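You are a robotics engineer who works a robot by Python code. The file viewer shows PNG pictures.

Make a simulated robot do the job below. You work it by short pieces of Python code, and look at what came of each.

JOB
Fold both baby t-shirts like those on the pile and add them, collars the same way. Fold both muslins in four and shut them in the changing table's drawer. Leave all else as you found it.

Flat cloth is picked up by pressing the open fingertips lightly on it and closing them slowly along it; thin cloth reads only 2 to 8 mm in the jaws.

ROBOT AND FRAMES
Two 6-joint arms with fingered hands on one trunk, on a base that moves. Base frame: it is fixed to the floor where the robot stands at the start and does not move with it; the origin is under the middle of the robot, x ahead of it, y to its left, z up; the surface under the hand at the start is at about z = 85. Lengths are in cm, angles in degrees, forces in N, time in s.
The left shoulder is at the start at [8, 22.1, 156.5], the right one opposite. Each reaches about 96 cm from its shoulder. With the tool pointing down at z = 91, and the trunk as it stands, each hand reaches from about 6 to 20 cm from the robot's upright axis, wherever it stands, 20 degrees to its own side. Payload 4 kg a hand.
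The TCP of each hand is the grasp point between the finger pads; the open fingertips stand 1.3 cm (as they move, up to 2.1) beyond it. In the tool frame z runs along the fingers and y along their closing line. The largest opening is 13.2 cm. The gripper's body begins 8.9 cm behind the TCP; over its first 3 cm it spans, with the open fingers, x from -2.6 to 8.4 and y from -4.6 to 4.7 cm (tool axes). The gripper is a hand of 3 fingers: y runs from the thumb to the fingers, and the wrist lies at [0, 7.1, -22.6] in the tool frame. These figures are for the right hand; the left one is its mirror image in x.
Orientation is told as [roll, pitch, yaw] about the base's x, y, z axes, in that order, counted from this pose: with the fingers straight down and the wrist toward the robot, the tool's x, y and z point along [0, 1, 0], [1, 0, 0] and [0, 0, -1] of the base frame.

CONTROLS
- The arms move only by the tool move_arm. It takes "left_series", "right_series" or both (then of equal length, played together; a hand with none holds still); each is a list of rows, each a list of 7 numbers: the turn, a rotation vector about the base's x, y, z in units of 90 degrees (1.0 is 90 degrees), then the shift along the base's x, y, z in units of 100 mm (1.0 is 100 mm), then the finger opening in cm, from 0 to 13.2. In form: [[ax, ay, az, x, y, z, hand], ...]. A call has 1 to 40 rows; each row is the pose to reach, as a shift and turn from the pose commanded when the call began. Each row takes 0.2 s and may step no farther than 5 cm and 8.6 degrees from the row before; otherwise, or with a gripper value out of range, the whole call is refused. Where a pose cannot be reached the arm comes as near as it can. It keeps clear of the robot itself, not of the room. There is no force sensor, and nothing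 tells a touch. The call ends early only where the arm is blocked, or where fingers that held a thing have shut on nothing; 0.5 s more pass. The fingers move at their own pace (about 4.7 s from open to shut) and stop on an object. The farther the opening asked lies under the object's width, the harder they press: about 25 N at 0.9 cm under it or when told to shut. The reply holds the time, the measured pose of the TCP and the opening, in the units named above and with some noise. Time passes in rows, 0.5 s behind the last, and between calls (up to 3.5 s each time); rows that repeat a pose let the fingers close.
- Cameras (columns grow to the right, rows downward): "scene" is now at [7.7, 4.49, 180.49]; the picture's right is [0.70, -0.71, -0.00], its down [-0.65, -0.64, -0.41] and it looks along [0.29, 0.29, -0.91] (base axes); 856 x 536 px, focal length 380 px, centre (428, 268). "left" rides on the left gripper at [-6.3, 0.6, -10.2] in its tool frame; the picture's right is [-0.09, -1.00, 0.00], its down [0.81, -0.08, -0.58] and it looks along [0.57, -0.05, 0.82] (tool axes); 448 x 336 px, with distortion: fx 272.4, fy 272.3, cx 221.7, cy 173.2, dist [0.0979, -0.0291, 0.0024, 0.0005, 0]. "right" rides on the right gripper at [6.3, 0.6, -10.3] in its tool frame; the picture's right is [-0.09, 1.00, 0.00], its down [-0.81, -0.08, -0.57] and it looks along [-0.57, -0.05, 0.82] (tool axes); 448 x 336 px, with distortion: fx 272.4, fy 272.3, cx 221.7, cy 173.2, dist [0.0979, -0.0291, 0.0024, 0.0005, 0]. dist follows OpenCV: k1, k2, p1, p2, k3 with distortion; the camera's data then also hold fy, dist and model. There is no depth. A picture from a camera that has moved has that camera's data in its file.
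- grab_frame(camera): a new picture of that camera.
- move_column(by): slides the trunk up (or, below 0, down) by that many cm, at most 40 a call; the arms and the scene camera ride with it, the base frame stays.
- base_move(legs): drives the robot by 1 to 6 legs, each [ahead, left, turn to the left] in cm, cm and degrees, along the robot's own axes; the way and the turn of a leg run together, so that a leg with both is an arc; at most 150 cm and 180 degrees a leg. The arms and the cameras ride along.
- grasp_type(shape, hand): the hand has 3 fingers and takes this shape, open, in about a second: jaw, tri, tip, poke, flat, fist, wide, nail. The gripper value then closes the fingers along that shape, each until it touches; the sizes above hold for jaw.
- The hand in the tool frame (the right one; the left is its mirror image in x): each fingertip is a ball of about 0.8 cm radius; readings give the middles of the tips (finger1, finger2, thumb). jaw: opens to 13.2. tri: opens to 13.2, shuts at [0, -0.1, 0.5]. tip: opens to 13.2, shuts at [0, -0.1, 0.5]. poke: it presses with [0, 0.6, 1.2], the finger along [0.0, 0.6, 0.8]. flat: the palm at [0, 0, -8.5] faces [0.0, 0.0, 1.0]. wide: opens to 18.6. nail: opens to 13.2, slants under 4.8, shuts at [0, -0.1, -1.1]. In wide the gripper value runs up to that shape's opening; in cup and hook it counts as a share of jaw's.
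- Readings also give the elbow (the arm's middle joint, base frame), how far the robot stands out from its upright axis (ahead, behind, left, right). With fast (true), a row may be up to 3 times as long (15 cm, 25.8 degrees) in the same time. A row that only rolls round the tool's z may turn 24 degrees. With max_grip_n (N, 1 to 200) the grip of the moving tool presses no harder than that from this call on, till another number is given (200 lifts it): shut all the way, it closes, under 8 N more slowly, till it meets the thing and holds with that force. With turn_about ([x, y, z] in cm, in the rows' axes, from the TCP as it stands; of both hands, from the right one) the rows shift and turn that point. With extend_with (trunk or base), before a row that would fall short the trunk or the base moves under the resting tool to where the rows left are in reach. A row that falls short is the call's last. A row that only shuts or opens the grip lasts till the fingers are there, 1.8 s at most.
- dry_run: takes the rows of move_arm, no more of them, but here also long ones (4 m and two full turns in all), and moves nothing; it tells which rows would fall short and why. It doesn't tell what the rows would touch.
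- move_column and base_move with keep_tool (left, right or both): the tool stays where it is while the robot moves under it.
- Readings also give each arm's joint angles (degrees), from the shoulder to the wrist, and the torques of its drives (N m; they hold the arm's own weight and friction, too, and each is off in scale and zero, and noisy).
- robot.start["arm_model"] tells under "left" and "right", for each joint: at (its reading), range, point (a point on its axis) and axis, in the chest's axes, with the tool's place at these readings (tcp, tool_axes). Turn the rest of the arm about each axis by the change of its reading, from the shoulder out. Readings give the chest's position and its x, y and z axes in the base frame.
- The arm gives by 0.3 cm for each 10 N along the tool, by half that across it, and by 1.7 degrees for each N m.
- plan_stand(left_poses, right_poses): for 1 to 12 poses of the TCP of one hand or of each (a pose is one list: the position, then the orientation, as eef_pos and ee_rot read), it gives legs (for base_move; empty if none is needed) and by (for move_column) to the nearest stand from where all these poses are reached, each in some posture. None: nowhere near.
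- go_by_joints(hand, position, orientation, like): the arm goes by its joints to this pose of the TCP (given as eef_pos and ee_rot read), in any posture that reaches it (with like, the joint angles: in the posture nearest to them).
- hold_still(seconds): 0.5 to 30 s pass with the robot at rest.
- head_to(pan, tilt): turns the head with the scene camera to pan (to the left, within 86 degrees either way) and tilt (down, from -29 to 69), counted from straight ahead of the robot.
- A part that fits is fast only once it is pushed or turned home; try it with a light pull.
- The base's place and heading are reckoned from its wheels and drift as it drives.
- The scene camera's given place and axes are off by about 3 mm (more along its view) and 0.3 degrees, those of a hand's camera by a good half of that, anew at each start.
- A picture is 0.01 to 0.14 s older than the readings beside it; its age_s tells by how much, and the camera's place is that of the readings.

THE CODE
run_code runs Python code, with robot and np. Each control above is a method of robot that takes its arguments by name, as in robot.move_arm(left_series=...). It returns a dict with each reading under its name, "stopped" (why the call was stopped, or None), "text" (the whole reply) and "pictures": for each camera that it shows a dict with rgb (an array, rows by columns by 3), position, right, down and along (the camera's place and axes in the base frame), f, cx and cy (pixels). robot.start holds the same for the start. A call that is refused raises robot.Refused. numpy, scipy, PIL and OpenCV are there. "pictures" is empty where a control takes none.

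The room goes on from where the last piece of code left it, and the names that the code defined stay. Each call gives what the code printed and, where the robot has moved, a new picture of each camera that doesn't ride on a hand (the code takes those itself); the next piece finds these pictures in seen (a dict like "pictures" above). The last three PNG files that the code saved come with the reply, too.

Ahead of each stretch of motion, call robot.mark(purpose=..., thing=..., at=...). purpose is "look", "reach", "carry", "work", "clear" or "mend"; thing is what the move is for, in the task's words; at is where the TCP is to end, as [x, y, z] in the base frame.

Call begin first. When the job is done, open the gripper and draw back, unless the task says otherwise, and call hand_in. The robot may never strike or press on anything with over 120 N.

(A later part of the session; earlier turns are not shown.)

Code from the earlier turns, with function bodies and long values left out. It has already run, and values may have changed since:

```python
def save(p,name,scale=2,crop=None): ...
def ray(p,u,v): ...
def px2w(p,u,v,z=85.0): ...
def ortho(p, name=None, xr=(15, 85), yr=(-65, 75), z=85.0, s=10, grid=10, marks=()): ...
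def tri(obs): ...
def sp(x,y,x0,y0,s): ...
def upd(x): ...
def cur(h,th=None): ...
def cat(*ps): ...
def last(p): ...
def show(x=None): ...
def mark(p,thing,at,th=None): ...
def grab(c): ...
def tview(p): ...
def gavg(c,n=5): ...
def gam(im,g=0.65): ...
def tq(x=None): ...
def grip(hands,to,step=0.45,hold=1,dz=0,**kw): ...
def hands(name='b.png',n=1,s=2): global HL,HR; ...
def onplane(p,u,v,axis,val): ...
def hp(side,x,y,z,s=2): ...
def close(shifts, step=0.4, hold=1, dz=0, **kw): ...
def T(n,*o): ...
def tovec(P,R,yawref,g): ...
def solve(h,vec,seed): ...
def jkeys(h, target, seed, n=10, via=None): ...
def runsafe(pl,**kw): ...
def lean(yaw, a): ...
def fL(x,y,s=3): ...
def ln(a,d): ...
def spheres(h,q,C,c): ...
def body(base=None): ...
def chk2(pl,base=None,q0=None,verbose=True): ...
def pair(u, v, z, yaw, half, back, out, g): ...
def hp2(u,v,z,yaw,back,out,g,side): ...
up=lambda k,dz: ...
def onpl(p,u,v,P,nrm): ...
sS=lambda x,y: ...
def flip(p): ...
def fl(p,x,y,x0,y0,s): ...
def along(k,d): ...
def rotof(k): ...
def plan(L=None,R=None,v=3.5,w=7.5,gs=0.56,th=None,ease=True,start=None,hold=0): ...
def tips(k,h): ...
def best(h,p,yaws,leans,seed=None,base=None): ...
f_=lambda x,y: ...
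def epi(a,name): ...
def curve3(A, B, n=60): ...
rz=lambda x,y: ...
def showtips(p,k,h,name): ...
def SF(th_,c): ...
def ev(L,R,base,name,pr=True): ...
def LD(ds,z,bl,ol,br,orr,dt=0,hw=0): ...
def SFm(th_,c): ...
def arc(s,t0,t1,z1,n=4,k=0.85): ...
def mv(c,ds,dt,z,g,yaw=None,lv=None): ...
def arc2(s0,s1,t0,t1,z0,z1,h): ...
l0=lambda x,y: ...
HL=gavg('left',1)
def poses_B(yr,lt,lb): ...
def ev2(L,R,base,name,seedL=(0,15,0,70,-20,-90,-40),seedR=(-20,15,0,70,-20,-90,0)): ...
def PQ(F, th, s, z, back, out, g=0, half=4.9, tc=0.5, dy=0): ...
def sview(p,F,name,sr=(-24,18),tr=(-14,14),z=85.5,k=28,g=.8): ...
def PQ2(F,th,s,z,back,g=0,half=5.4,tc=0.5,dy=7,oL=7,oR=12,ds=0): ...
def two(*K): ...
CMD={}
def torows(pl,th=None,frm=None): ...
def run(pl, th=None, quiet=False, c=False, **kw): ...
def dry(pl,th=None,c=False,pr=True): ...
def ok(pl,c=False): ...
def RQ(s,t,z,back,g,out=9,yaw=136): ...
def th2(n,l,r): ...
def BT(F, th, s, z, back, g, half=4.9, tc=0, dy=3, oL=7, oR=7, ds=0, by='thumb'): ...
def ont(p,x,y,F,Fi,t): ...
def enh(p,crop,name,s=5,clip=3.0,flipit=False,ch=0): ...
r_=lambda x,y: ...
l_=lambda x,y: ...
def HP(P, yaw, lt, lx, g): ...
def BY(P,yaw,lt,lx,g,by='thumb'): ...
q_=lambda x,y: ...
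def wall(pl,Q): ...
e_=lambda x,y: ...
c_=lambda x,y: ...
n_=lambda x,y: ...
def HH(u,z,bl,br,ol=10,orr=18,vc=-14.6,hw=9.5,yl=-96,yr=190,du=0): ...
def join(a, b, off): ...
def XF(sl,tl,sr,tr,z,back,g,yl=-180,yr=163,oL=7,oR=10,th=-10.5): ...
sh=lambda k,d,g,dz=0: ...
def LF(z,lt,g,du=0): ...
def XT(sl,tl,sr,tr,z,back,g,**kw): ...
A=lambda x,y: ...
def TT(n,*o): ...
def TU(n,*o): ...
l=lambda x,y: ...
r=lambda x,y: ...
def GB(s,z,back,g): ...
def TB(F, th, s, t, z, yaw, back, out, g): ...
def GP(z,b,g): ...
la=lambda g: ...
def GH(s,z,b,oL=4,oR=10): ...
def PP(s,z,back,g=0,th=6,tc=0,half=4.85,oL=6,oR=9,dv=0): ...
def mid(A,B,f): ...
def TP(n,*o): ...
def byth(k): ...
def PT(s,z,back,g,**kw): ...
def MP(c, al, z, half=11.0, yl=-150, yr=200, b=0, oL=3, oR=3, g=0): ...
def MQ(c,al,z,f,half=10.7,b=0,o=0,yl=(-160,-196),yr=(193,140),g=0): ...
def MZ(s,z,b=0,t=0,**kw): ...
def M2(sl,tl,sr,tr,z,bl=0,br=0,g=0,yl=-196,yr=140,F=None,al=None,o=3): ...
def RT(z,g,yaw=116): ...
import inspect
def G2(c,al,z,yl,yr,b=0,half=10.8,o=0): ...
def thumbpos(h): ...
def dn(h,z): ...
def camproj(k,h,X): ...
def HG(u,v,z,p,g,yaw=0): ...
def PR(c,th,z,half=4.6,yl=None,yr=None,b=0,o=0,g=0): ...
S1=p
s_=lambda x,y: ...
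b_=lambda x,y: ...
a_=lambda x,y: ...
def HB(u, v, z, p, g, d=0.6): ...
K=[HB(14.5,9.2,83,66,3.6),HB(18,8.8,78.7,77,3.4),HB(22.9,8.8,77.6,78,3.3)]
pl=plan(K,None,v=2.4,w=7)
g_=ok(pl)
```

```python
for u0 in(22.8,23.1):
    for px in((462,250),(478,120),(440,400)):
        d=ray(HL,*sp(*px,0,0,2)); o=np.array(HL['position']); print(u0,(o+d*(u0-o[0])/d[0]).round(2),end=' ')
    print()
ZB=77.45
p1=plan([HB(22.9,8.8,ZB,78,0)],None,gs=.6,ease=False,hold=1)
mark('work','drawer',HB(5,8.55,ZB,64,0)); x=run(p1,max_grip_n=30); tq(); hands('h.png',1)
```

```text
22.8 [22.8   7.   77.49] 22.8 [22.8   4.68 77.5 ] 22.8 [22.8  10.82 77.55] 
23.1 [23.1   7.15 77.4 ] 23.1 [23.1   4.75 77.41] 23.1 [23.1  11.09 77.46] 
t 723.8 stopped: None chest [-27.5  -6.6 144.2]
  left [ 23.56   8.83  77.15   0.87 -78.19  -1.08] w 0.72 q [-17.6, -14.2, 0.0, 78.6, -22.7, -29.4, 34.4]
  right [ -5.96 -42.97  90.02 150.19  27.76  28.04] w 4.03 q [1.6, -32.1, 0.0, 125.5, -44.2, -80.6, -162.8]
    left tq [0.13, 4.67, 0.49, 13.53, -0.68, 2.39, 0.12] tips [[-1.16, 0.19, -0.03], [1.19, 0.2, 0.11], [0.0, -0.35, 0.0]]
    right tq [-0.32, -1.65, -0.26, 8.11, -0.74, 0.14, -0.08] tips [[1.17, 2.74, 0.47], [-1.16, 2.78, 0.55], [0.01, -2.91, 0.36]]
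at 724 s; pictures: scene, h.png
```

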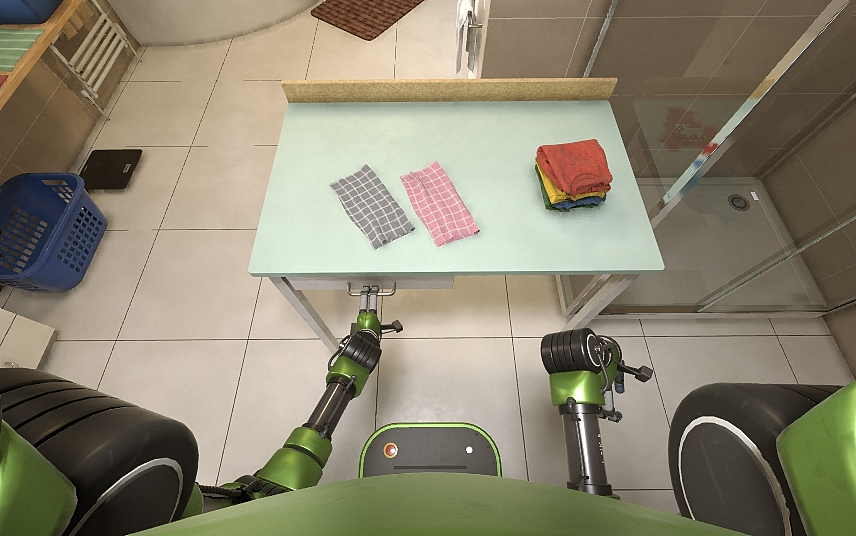

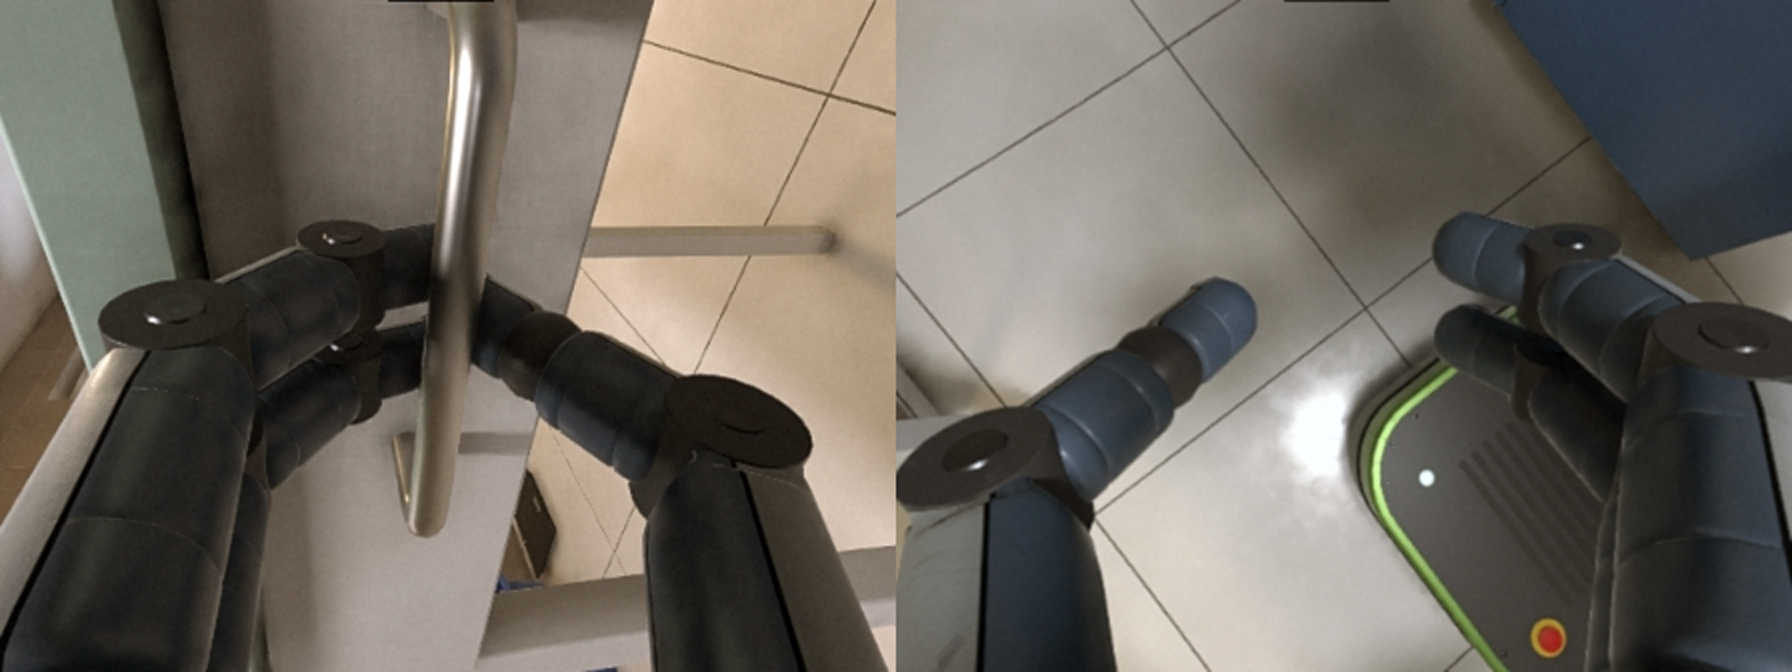

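```python
ZB=77.4; DB=1.35
def HD(u,p,g=0,dz=0): return HB(u,8.8-(22.2-u)*.014,ZB+dz,p,g,DB)
K=[HD(21,78),HD(17,77),HD(12,74),HD(8,70.5),HD(4.5,67)]
pl=plan(K,None,v=1.7,w=5,start=CMD); Q=chk2(pl); g_=ok(pl,True); print(g_)
if g_:
    mark('work','drawer',K[-1]); x=run(pl,c=True); tq(); hands('h.png',1)
    p=gavg('scene',3); S2=p; save(p,'s.png',4,(240,200,520,420)); ortho(p,'o.png',(-5,45),(-25,40),74.5,14,5)
```

```text
left 12 rows; bad [] err 0.0 min [-43. -35.  79. -27. -45.  35.] max [-18. -15.  97. -23. -30.  59.] step 4.0
  gap (np.float64(28.4), 2, 'wrist', 'wrist') rightmost (np.float64(-45.6), 11, 'thumb') lowest (999,)
every row is in reach
True
t 727.3 stopped: None chest [-27.6  -6.6 144.2]
  left [  5.71   8.56  76.81   1.03 -66.99  -1.45] w 0.07 q [-45.2, -34.5, 0.0, 97.3, -26.9, -46.6, 61.7]
  right [ -6.04 -42.96  90.03 150.19  27.76  28.04] w 4.03 q [1.6, -32.1, 0.0, 125.4, -44.2, -80.6, -162.8]
    left tq [-0.54, -2.54, 0.55, 11.24, -0.89, 0.85, 0.08] tips [[-1.16, 0.1, 0.24], [1.12, 0.12, 0.26], [0.0, -0.31, 0.08]]
    right tq [0.01, -2.09, -0.42, 8.97, -0.77, 0.13, -0.04] tips [[1.17, 2.74, 0.47], [-1.16, 2.78, 0.55], [0.01, -2.91, 0.36]]
at 727 s; pictures: scene, h.png, s.png, o.png
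```

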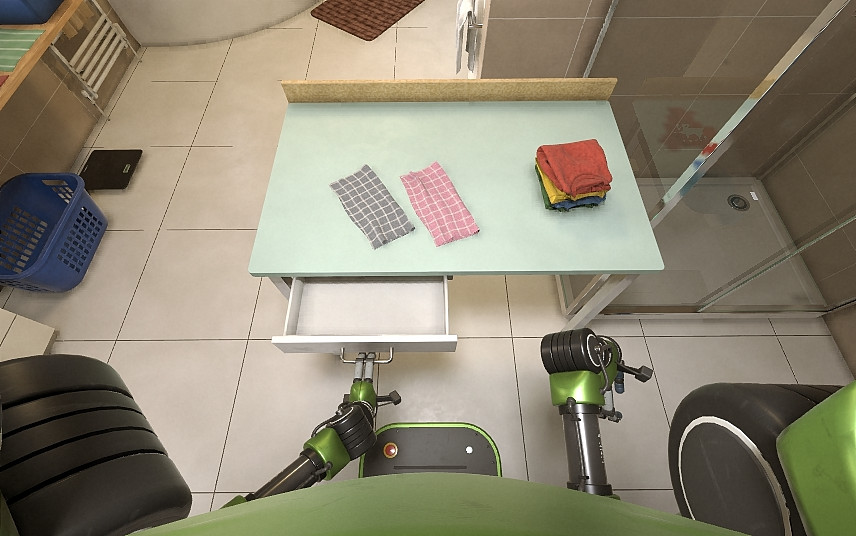

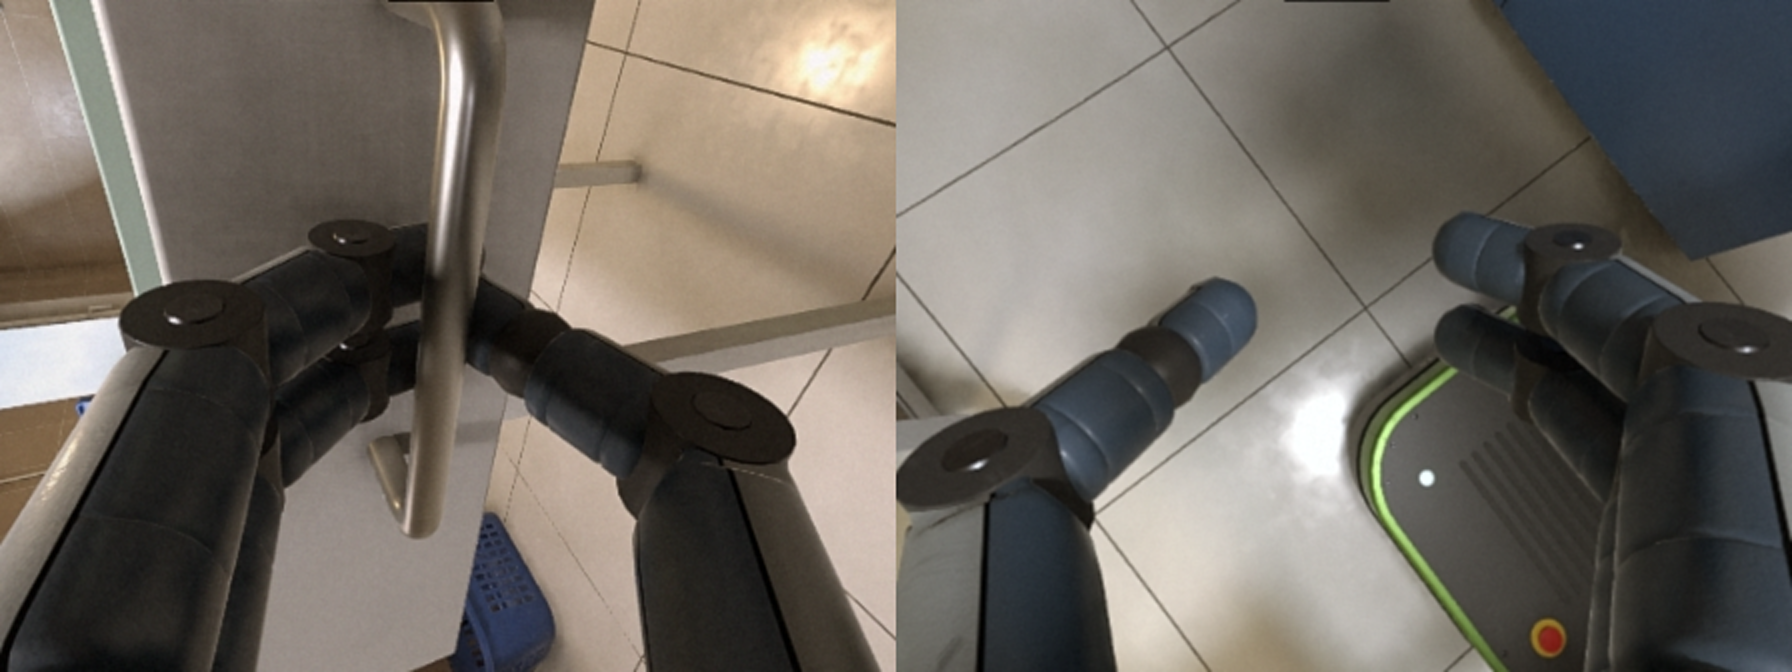

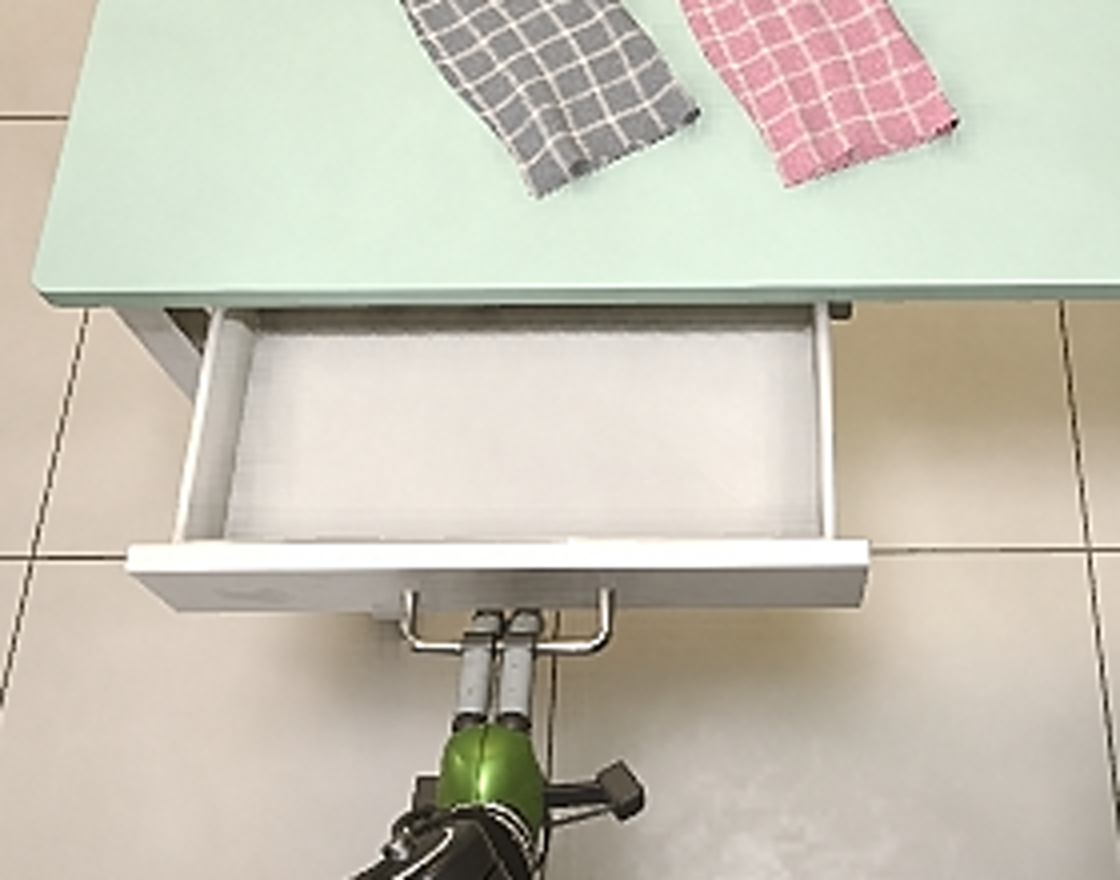

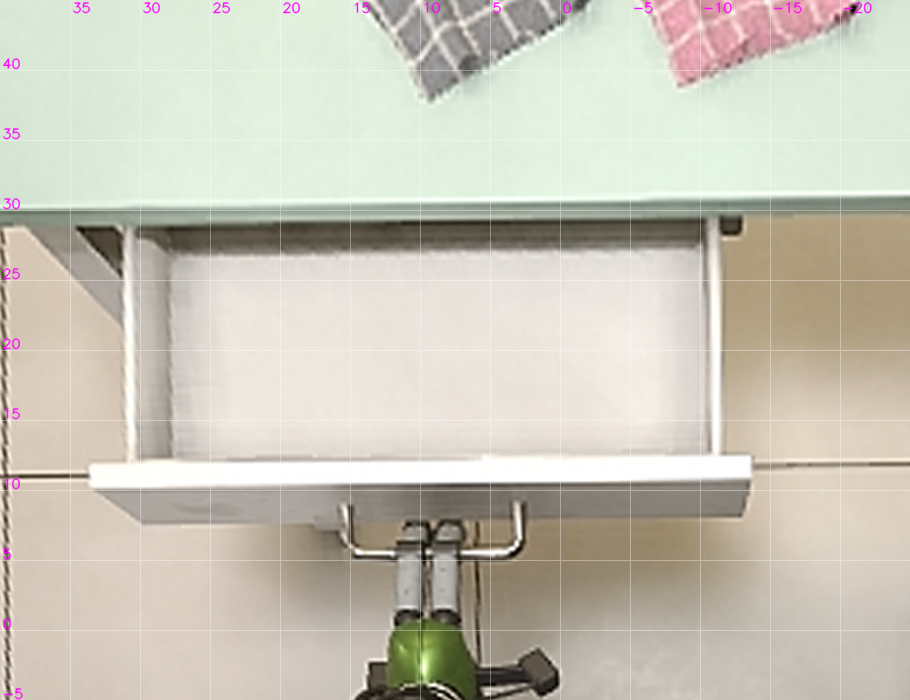

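```python
K=[HD(2,64),HD(-1,60),HD(-3.5,56.5)]
pl=plan(K,None,v=1.0,w=5,start=CMD); Q=chk2(pl); g_=ok(pl,True); print(g_)
if g_:
    mark('work','drawer',K[-1]); x=run(pl,c=True,max_grip_n=13); tq(); hands('h.png',1)
    p=gavg('scene',3); S3=p; save(p,'s.png',4,(240,200,520,420)); ortho(p,'o.png',(-10,40),(-25,40),74.5,14,5)
```

```text
left 10 rows; bad [] err 0.0 min [-69. -41.  98. -25. -60.  60.] max [-44. -35. 105. -18. -46.  78.] step 4.0
  gap (np.float64(29.0), 9, 'wrist', 'fore') rightmost (np.float64(-45.6), 0, 'thumb') lowest (999,)
every row is in reach
True
t 729.7 stopped: None chest [-27.6  -6.5 144.2]
  left [ -2.47   8.43  76.64   0.96 -56.59  -1.15] w 0.0 q [-72.9, -40.3, 0.0, 104.7, -18.4, -61.0, 81.9]
  right [ -6.04 -42.94  90.04 150.19  27.76  28.04] w 4.03 q [1.6, -32.1, 0.0, 125.4, -44.2, -80.6, -162.8]
    left tq [0.7, -4.94, 0.35, 9.01, -0.35, 0.23, 0.04] tips [[-1.19, 0.23, 0.29], [1.16, 0.2, 0.24], [0.04, -0.41, 0.14]]
    right tq [0.05, -1.92, -0.53, 8.01, -0.7, 0.09, -0.1] tips [[1.17, 2.74, 0.47], [-1.16, 2.78, 0.55], [0.01, -2.91, 0.36]]
at 730 s; pictures: scene, h.png, s.png, o.png
```

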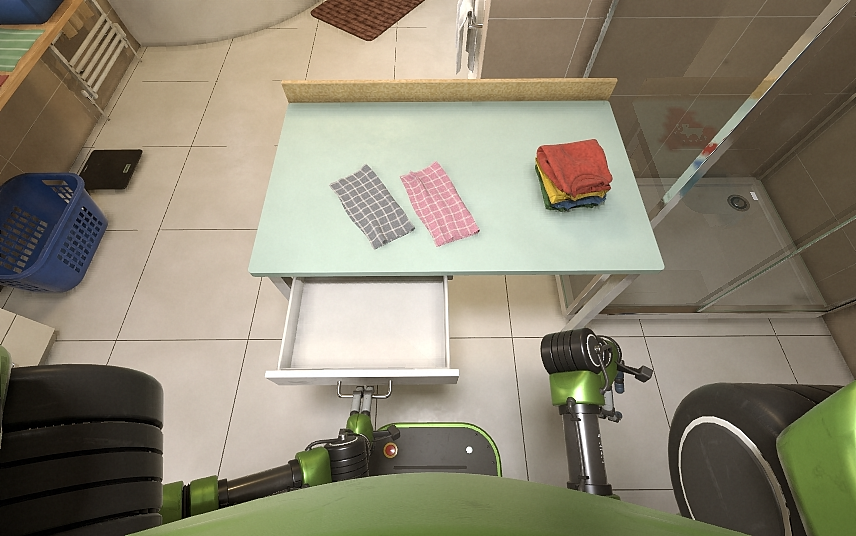

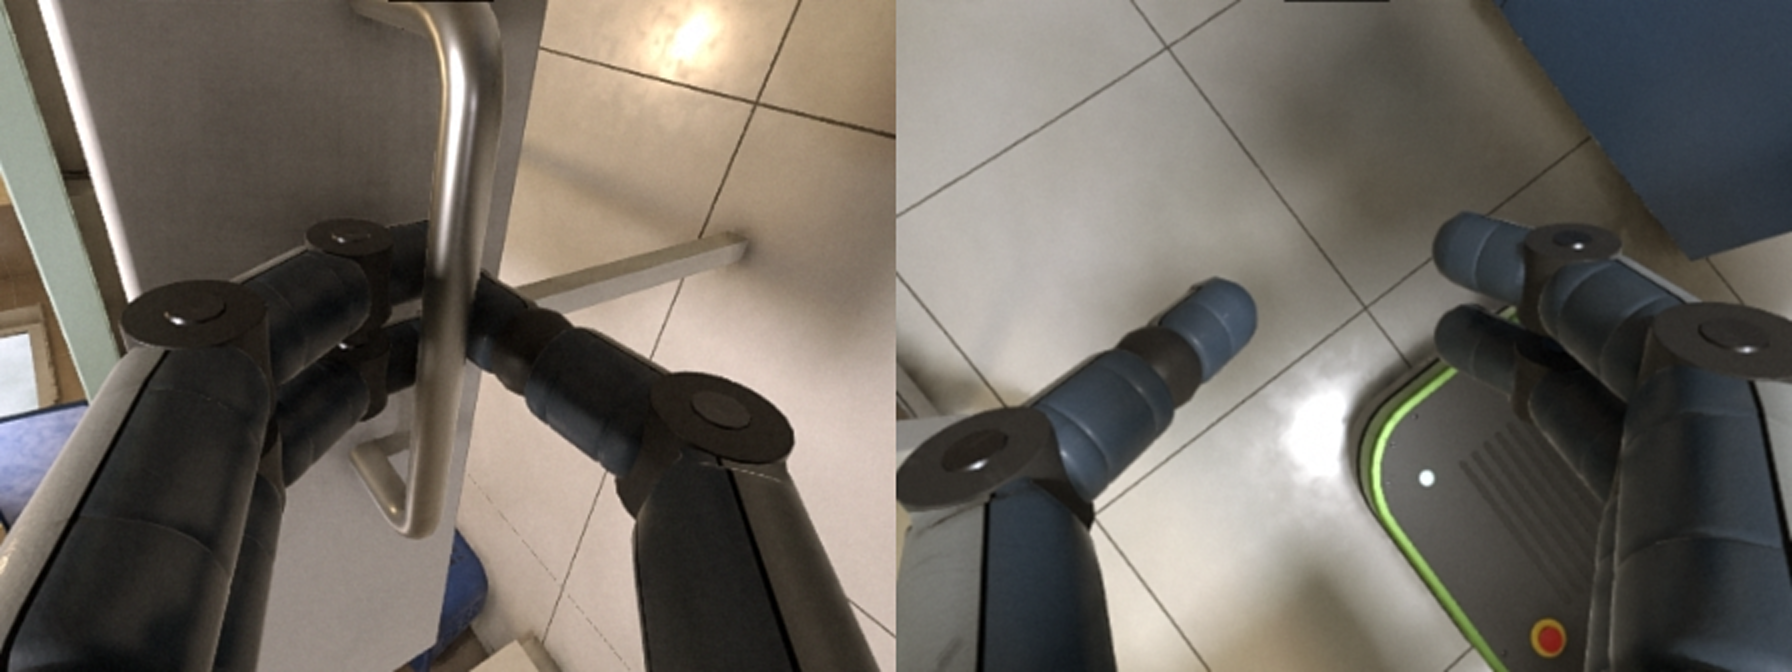

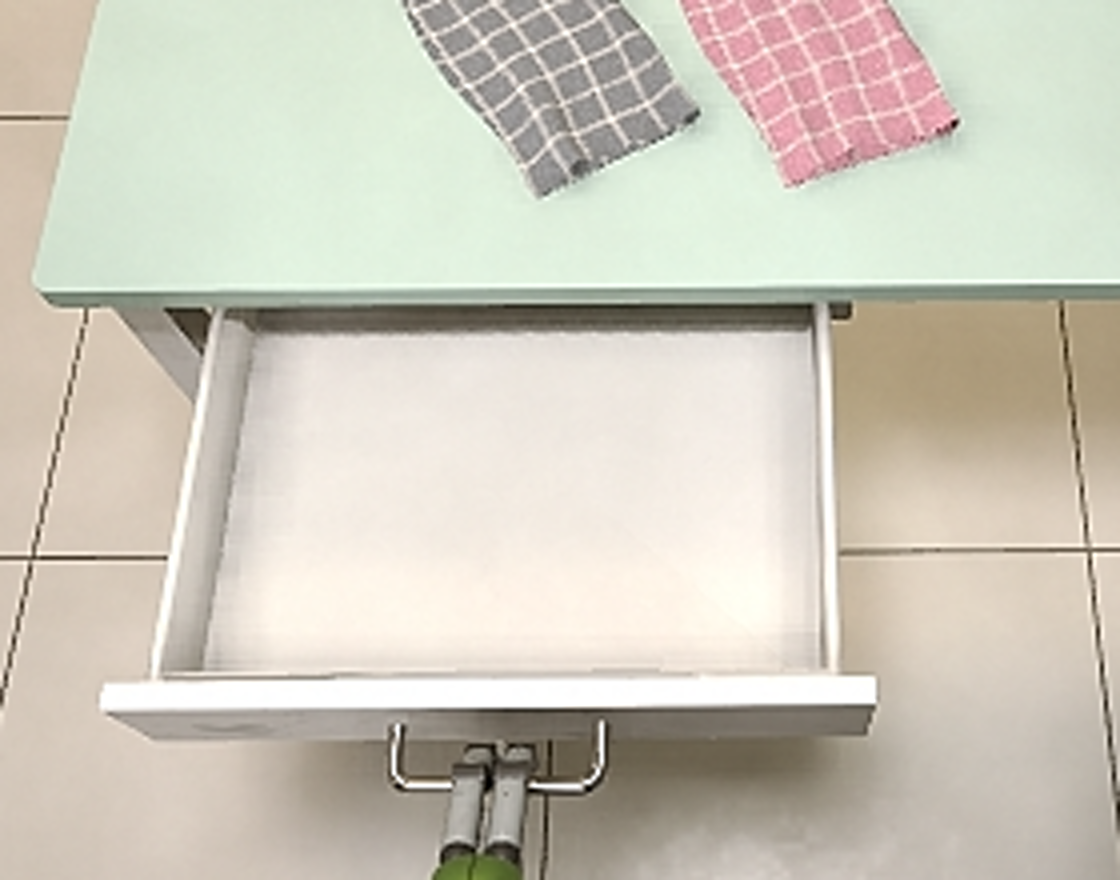

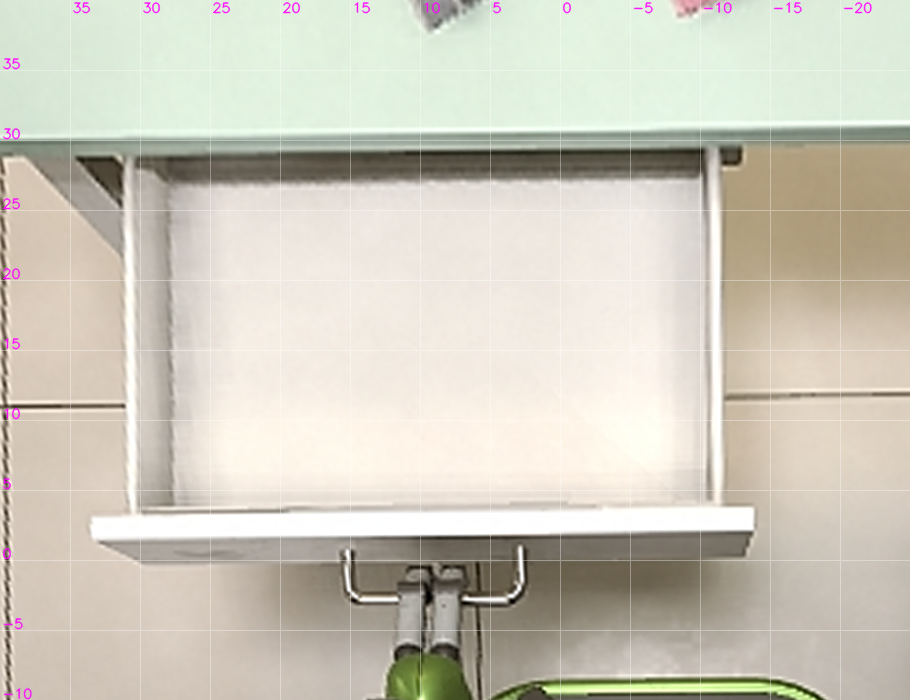

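```python
p=gavg('scene',6); S3=p
PTH=23; pf,pfi=SFm(PTH,(34.85,-13.9)); sview(p,pf,'o.png',(-5,29),(-10,22),85.3,28)
def PP(F,th,s,t,z,yl,yr,oL=7,oR=7,b=0,g=0,half=5.1,ds=0):
    f=lambda sg,yaw,o:[*F(s+sg*ds,t+sg*half),z,yaw,*(np.array(ln(b,yaw))+ln(o,yaw-sg*90)),g]
    return f(1,yl,oL),f(-1,yr,oR)
df,dfi=SFm(0,(0,0))
for oL,oR,yl,yr in((7,7,-172,186),(5,9,-174,184),(9,5,-172,187)):
    K=[PP(pf,PTH,3.2,0,86.3,yl,yr,oL,oR),PP(pf,PTH,3.2,0,92,yl,yr,oL,oR),PP(pf,PTH,-3,0,108.5,yl-4,yr-4,oL,oR,b=8),PP(df,0,7,0.5,99,yl-10,yr-12,oL,oR),PP(df,0,19.7,0.5,83.7,yl-10,yr-12,oL,oR,b=6),PP(df,0,11,0.5,76.3,yl-10,yr-12,oL,oR)]
    ev2(*two(*K),(0,0,0,0),str((oL,oR)),(-20,0,0,70,0,-60,-150),(20,0,0,70,0,-60,-150))
```

```text
(7, 7) errL [0.0, 0.0, 0.0, 0.0, 0.0, 0.0] errR [1.7, 1.4, 0.0, 0.0, 0.0, 0.0]
    gap [(0.9, 'wri', 'wri'), (0.8, 'wri', 'wri'), (0.3, 'wri', 'wri'), (0.5, 'wri', 'wri'), (0.4, 'wri', 'wri'), (1.1, 'wri', 'wri')]
    j6 [-55. -64. -85. -79. -48. -41.] [-51. -60. -83. -91. -57. -55.] j7 [-140. -143. -149. -162. -166. -161.] [-172. -172. -171. -131. -126. -116.]
(5, 9) errL [0.0, 0.0, 0.0, 0.0, 0.0, 0.0] errR [1.0, 0.6, 0.0, 0.0, 0.0, 0.0]
    gap [(0.8, 'wri', 'wri'), (0.7, 'wri', 'wri'), (0.2, 'wri', 'wri'), (0.6, 'wri', 'wri'), (0.4, 'wri', 'wri'), (1.1, 'wri', 'wri')]
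    j6 [-55. -64. -85. -80. -48. -42.] [-51. -60. -82. -91. -57. -54.] j7 [-142. -145. -152. -163. -167. -162.] [-172. -172. -169. -129. -124. -114.]
(9, 5) errL [0.0, 0.0, 0.0, 0.0, 0.0, 0.0] errR [1.9, 1.7, 0.3, 0.0, 0.0, 0.0]
    gap [(1.0, 'wri', 'wri'), (0.9, 'wri', 'wri'), (0.5, 'wri', 'wri'), (0.7, 'wri', 'wri'), (0.6, 'wri', 'wri'), (1.2, 'wri', 'wri')]
    j6 [-54. -63. -84. -78. -47. -41.] [-51. -61. -83. -92. -59. -56.] j7 [-140. -143. -149. -163. -167. -164.] [-172. -172. -172. -133. -128. -117.]
at 730 s; pictures: o.png
```

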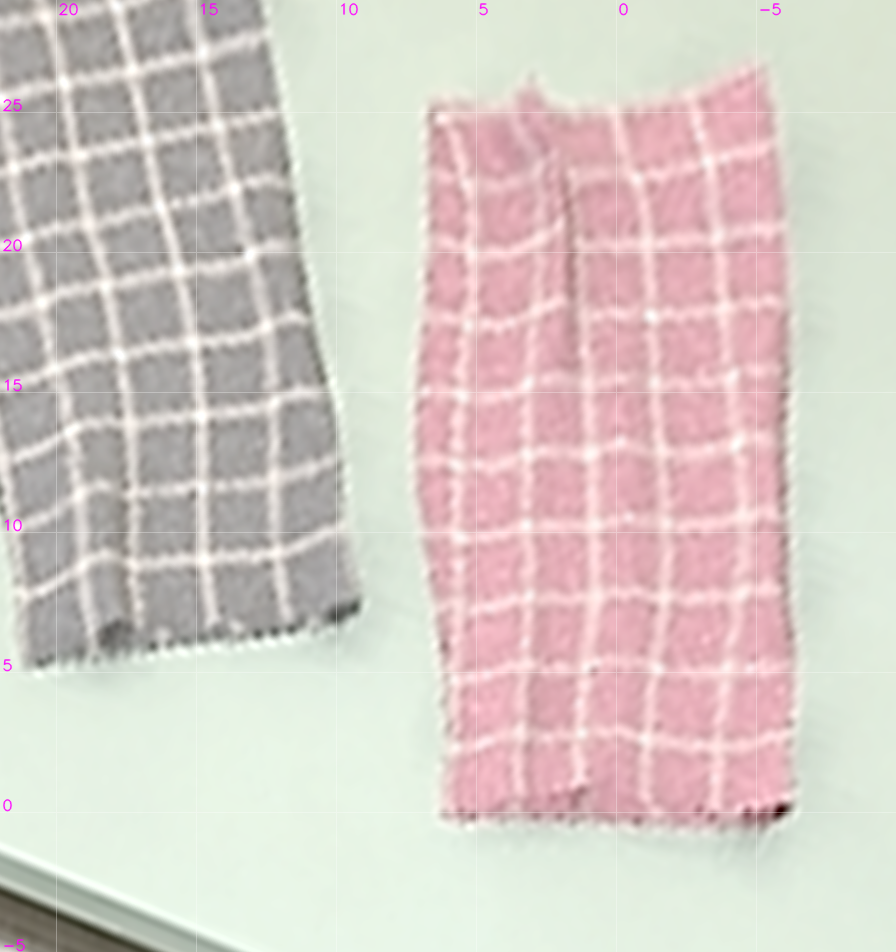

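```python
def offs(k,d,g=None,p=None,dz=0):
    pp=-k[4]; k=list(k); k[0]-=d*np.sin(np.radians(pp)); k[2]+=d*np.cos(np.radians(pp))+dz
    if g is not None: k[6]=g
    if p is not None: k[4]=-p
    return k
c0=list(CMD['left'])
pa=plan([offs(c0,0,1.7)],None,gs=.57,start=CMD,ease=False)
A=PP(pf,PTH,3.3,-.1,91,-178,180.5,6.5,6.5,0,3.3,4.55)
KL=[offs(c0,1.6,2.3,55.5),offs(c0,3.3,2.9,53),[-4.6,8,84,-5,-46,0,3.3],[2,8,92,-35,-33,0,3.3],[14,7,97,-90,-16,3,3.3],[27,1,97,-145,-4,6,3.3],[A[0][0]-1,A[0][1]+1.2,93.5,-173,A[0][4],A[0][5],3.3],A[0]]
pL=cat(pa,plan(KL,None,v=3.2,w=8,start=last(pa)))
KR=[[12,-36,95,160,17,12,3.6],[28,-25,96,173,5,-3,3.3],[A[1][0]-1,A[1][1]-1.5,93,178,A[1][4],A[1][5],3.3],A[1]]
pR=plan(None,KR,v=2.6,w=6); off=len(pL['left'])-len(pR['right']); print(off)
CMD['right']=np.array(cur('right'))
pl=join(pL,pR,max(off,0)); Q=chk2(pl); print(len(pl['left']))
sub={h:K[:40] for h,K in pl.items()}; g_=ok(sub,True); print(g_)
```

```text
9
left 32 rows; bad [11, 12, 13, 14, 15, 16, 17, 18] err 5.7 min [ -80.  -45.   74.  -44. -115. -149.] max [-22.  25. 133.  -6. -60.  87.] step 15.0
right 32 rows; bad [] err 0.0 min [ -10.  -32.   75.  -44.  -92. -172.] max [   1.   24.  126.   -1.  -59. -163.] step 6.0
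  gap (np.float64(-0.9), 31, 'wrist', 'wrist') rightmost (np.float64(-45.4), 8, 'thumb') lowest (np.float64(98.6), 31, 'palm')
32
left hand would fall short: row 12, 13, 14, 15, 16, 17, 18, 19, 20 (row 12: joint 5 at its end (1 is at the shoulder); short by 1.1 cm and 4.0 degrees; another posture of the arm reaches the last pose; with extend_with the robot looks for a place from which the rows are in reach)
False
at 730 s; pictures: scene
```

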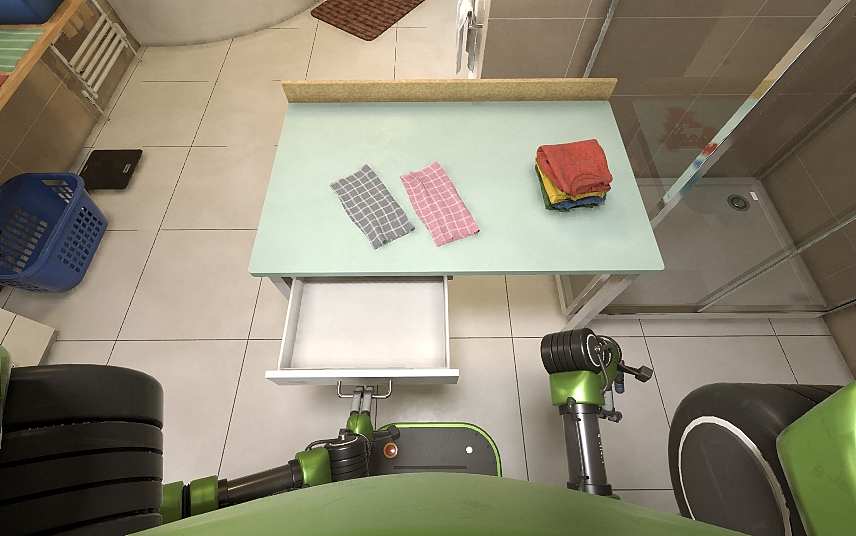

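```python
KL=[offs(c0,1.6,2.3,55.5),offs(c0,3.3,2.9,54),[-4.8,8,83.5,-4,-52,0,3.3],[1.5,8,88.5,-35,-45,0,3.3],[13,7,91,-90,-27,4,3.3],[26,1.5,93,-145,-9,7,3.3],[A[0][0]-1,A[0][1]+1.5,92.5,-173,A[0][4],A[0][5],3.3],A[0]]
pL=cat(pa,plan(KL,None,v=3.2,w=8,start=last(pa))); off=len(pL['left'])-len(pR['right'])
pl=join(pL,pR,max(off,0)); Q=chk2(pl); print(len(pl['left']),off)
g_=ok(pl,True); print(g_)
if g_:
    mark('reach','pink muslin',A[0]); x=run(pl,c=True,max_grip_n=18); hands('h.png',3)
    p=gavg('scene',2); save(p,'s.png',3,(240,130,640,420))
```

```text
left 32 rows; bad [] err 0.0 min [ -83.  -45.   74.  -45. -107. -149.] max [-23.  25. 127. -12. -60.  88.] step 15.0
right 32 rows; bad [] err 0.0 min [ -10.  -32.   75.  -44.  -92. -172.] max [   1.   24.  126.   -1.  -59. -163.] step 6.0
  gap (np.float64(-0.9), 31, 'wrist', 'wrist') rightmost (np.float64(-45.4), 8, 'thumb') lowest (np.float64(98.6), 31, 'palm')
32 9
every row is in reach
True
t 737.5 stopped: None chest [-27.2  -6.6 144.2]
  left [  36.08   -8.61   91.01 -178.09   -0.03    6.8 ] w 3.35 q [-24.5, 24.1, 0.0, 75.6, -13.2, -61.4, -149.2]
  right [ 39.71 -16.94  90.96 180.3    0.03  -6.5 ] w 3.38 q [-9.6, 23.3, 0.0, 76.9, -1.6, -59.6, -167.6]
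at 738 s; pictures: scene, h.png, s.png
```

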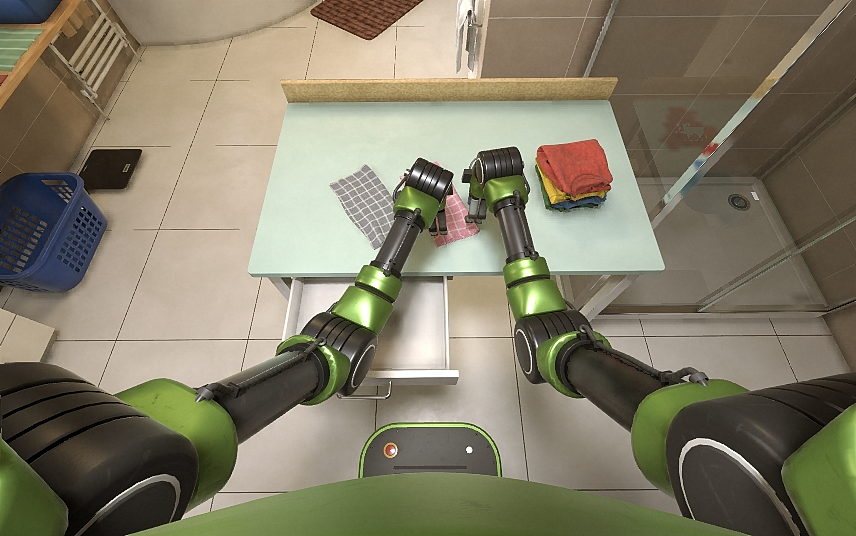

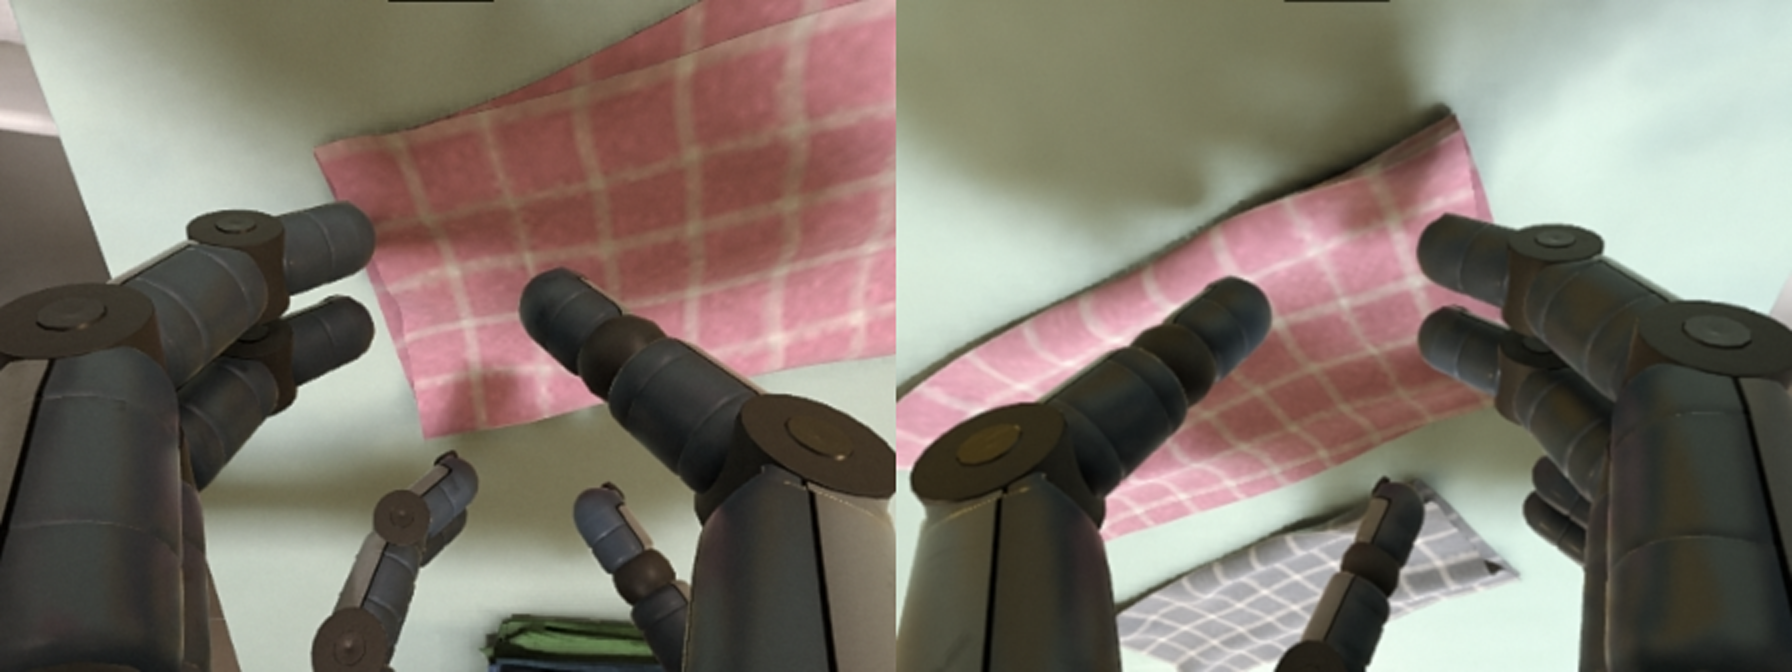

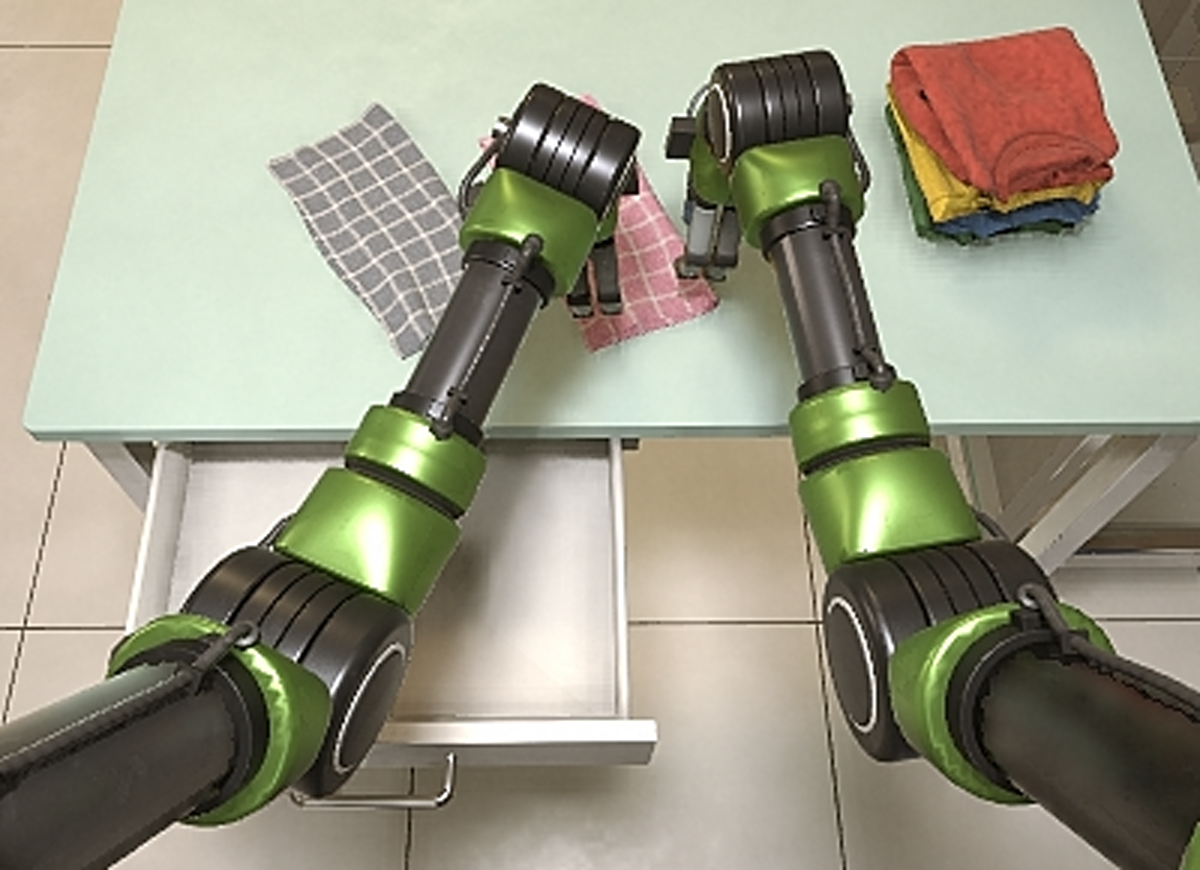

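```python
X=TU('fold corner',l(424,438),r(1457,116)); print(pfi(X))
for n,o,z in(('open corner',('l',316,150),85.4),('top edge a',('l',345,205),85.6),('top edge b',('l',392,298),86.1),('low edge b',('l',385,315),85.2),('open side',('l',485,108),85.4),('fold side',('r',1235,213),85.6),('fold side2',('r',1370,165),85.6),('top edge R',('r',1478,200),85.7),('low edge R',('r',1490,210),85.2),('open side R',('r',1400,440),85.4)):
    a=hp(*o,z); print(n,a,pfi(a))
A=PP(pf,PTH,3.3,-.1,86.3,-175,184,6,6,0,3.3,4.55)
for k,h in zip(A,('left','right')): print(h,[(pfi(t).tolist(),float(t[2])) for t in tips(k,h)])
```

```text
fold corner [ 36.5 -19.2  86.1] [array([ 0.3, -0. ]), array([ 0.6, -0.1])]
[-0.6 -5.5]
open corner [32.2 -7.8 85.4] [-0.1  6.7]
top edge a [33.1 -9.2 85.6] [0.2 5. ]
top edge b [ 34.7 -12.1  86.1] [0.6 1.7]
low edge b [ 34.4 -13.5  85.2] [-0.3  0.5]
open side [36.7 -6.  85.4] [4.8 6.5]
fold side [ 42.8 -16.9  85.6] [ 6.1 -5.9]
fold side2 [ 38.7 -17.9  85.6] [ 2.  -5.2]
top edge R [ 35.7 -16.6  85.7] [-0.3 -2.8]
low edge R [ 35.2 -16.   85.2] [-0.5 -2.1]
open side R [38.1 -5.5 85.4] [6.3 6.5]
left [([0.6, 4.0], 85.9), ([1.3, 6.3], 85.7), ([5.6, 3.7], 85.9)]
right [([0.6, -4.9], 85.7), ([1.4, -2.7], 85.9), ([5.6, -5.4], 85.9)]
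at 738 s; pictures: none, as the robot has not moved
```

```python
def P2(F,sl,tl,sr,tr,z,yl,yr,oL=6,oR=6,b=0,g=0,zr=None):
    return ([*F(sl,tl),z,yl,*(np.array(ln(b,yl))+ln(oL,yl-90)),g],[*F(sr,tr),z if zr is None else zr,yr,*(np.array(ln(b,yr))+ln(oR,yr+90)),g])
A1=P2(pf,3.4,4.45,3.1,-4.15,88,-175,183,6,6,0,3.3); A2=P2(pf,3.4,4.45,3.1,-4.15,86.3,-175,183,6,6,0,3.3); A3=P2(pf,3.4,4.45,3.1,-4.15,86.3,-175,183,6,6,0,0)
print(np.round(A2,1))
p1=plan(*two(A1,A2),v=1.3,w=5,start=CMD,hold=1); p2=plan(*two(A3),gs=.35,start=last(p1),ease=False,hold=2)
pl=cat(p1,p2); Q=chk2(pl); g_=ok(pl,True); print(g_)
if g_:
    mark('reach','pink muslin',A2[0]); x=run(pl,c=True); tq(); hands('h.png',2)
```

```text
[[  36.2   -8.5   86.3 -175.    -0.5    6.     3.3]
 [  39.3  -16.5   86.3  183.     0.3   -6.     3.3]]
left 19 rows; bad [] err 0.0 min [ -25.   25.   66.  -17.  -60. -148.] max [ -24.   25.   74.  -14.  -54. -143.] step 2.0
right 19 rows; bad [] err 0.0 min [ -10.   23.   68.   -1.  -59. -170.] max [ -10.   24.   75.   -0.  -52. -168.] step 2.0
  gap (np.float64(-1.6), 3, 'wrist', 'wrist') rightmost (np.float64(-34.7), 18, 'upper') lowest (np.float64(93.9), 5, 'palm')
every row is in reach
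True
t 742.4 stopped: None chest [-27.3  -6.6 144.2]
  left [  36.15   -8.55   86.37 -175.17   -0.02    6.22] w 0.22 q [-24.9, 24.8, 0.0, 66.9, -17.0, -55.0, -143.2]
  right [ 39.37 -16.58  86.34 183.01   0.11  -5.9 ] w 0.32 q [-9.9, 22.9, 0.0, 69.7, -0.3, -51.9, -170.4]
    left tq [0.53, 14.83, 0.68, 9.47, -0.29, 0.48, 0.01] tips [[-1.12, 0.28, 0.1], [1.23, 0.27, 0.31], [-0.01, -0.19, 0.01]]
    right tq [0.88, 15.66, -0.72, 7.65, -0.14, 0.38, -0.13] tips [[1.16, 0.6, 0.25], [-1.23, 0.36, 0.23], [-0.02, -0.15, -0.01]]
at 742 s; pictures: scene, h.png
```

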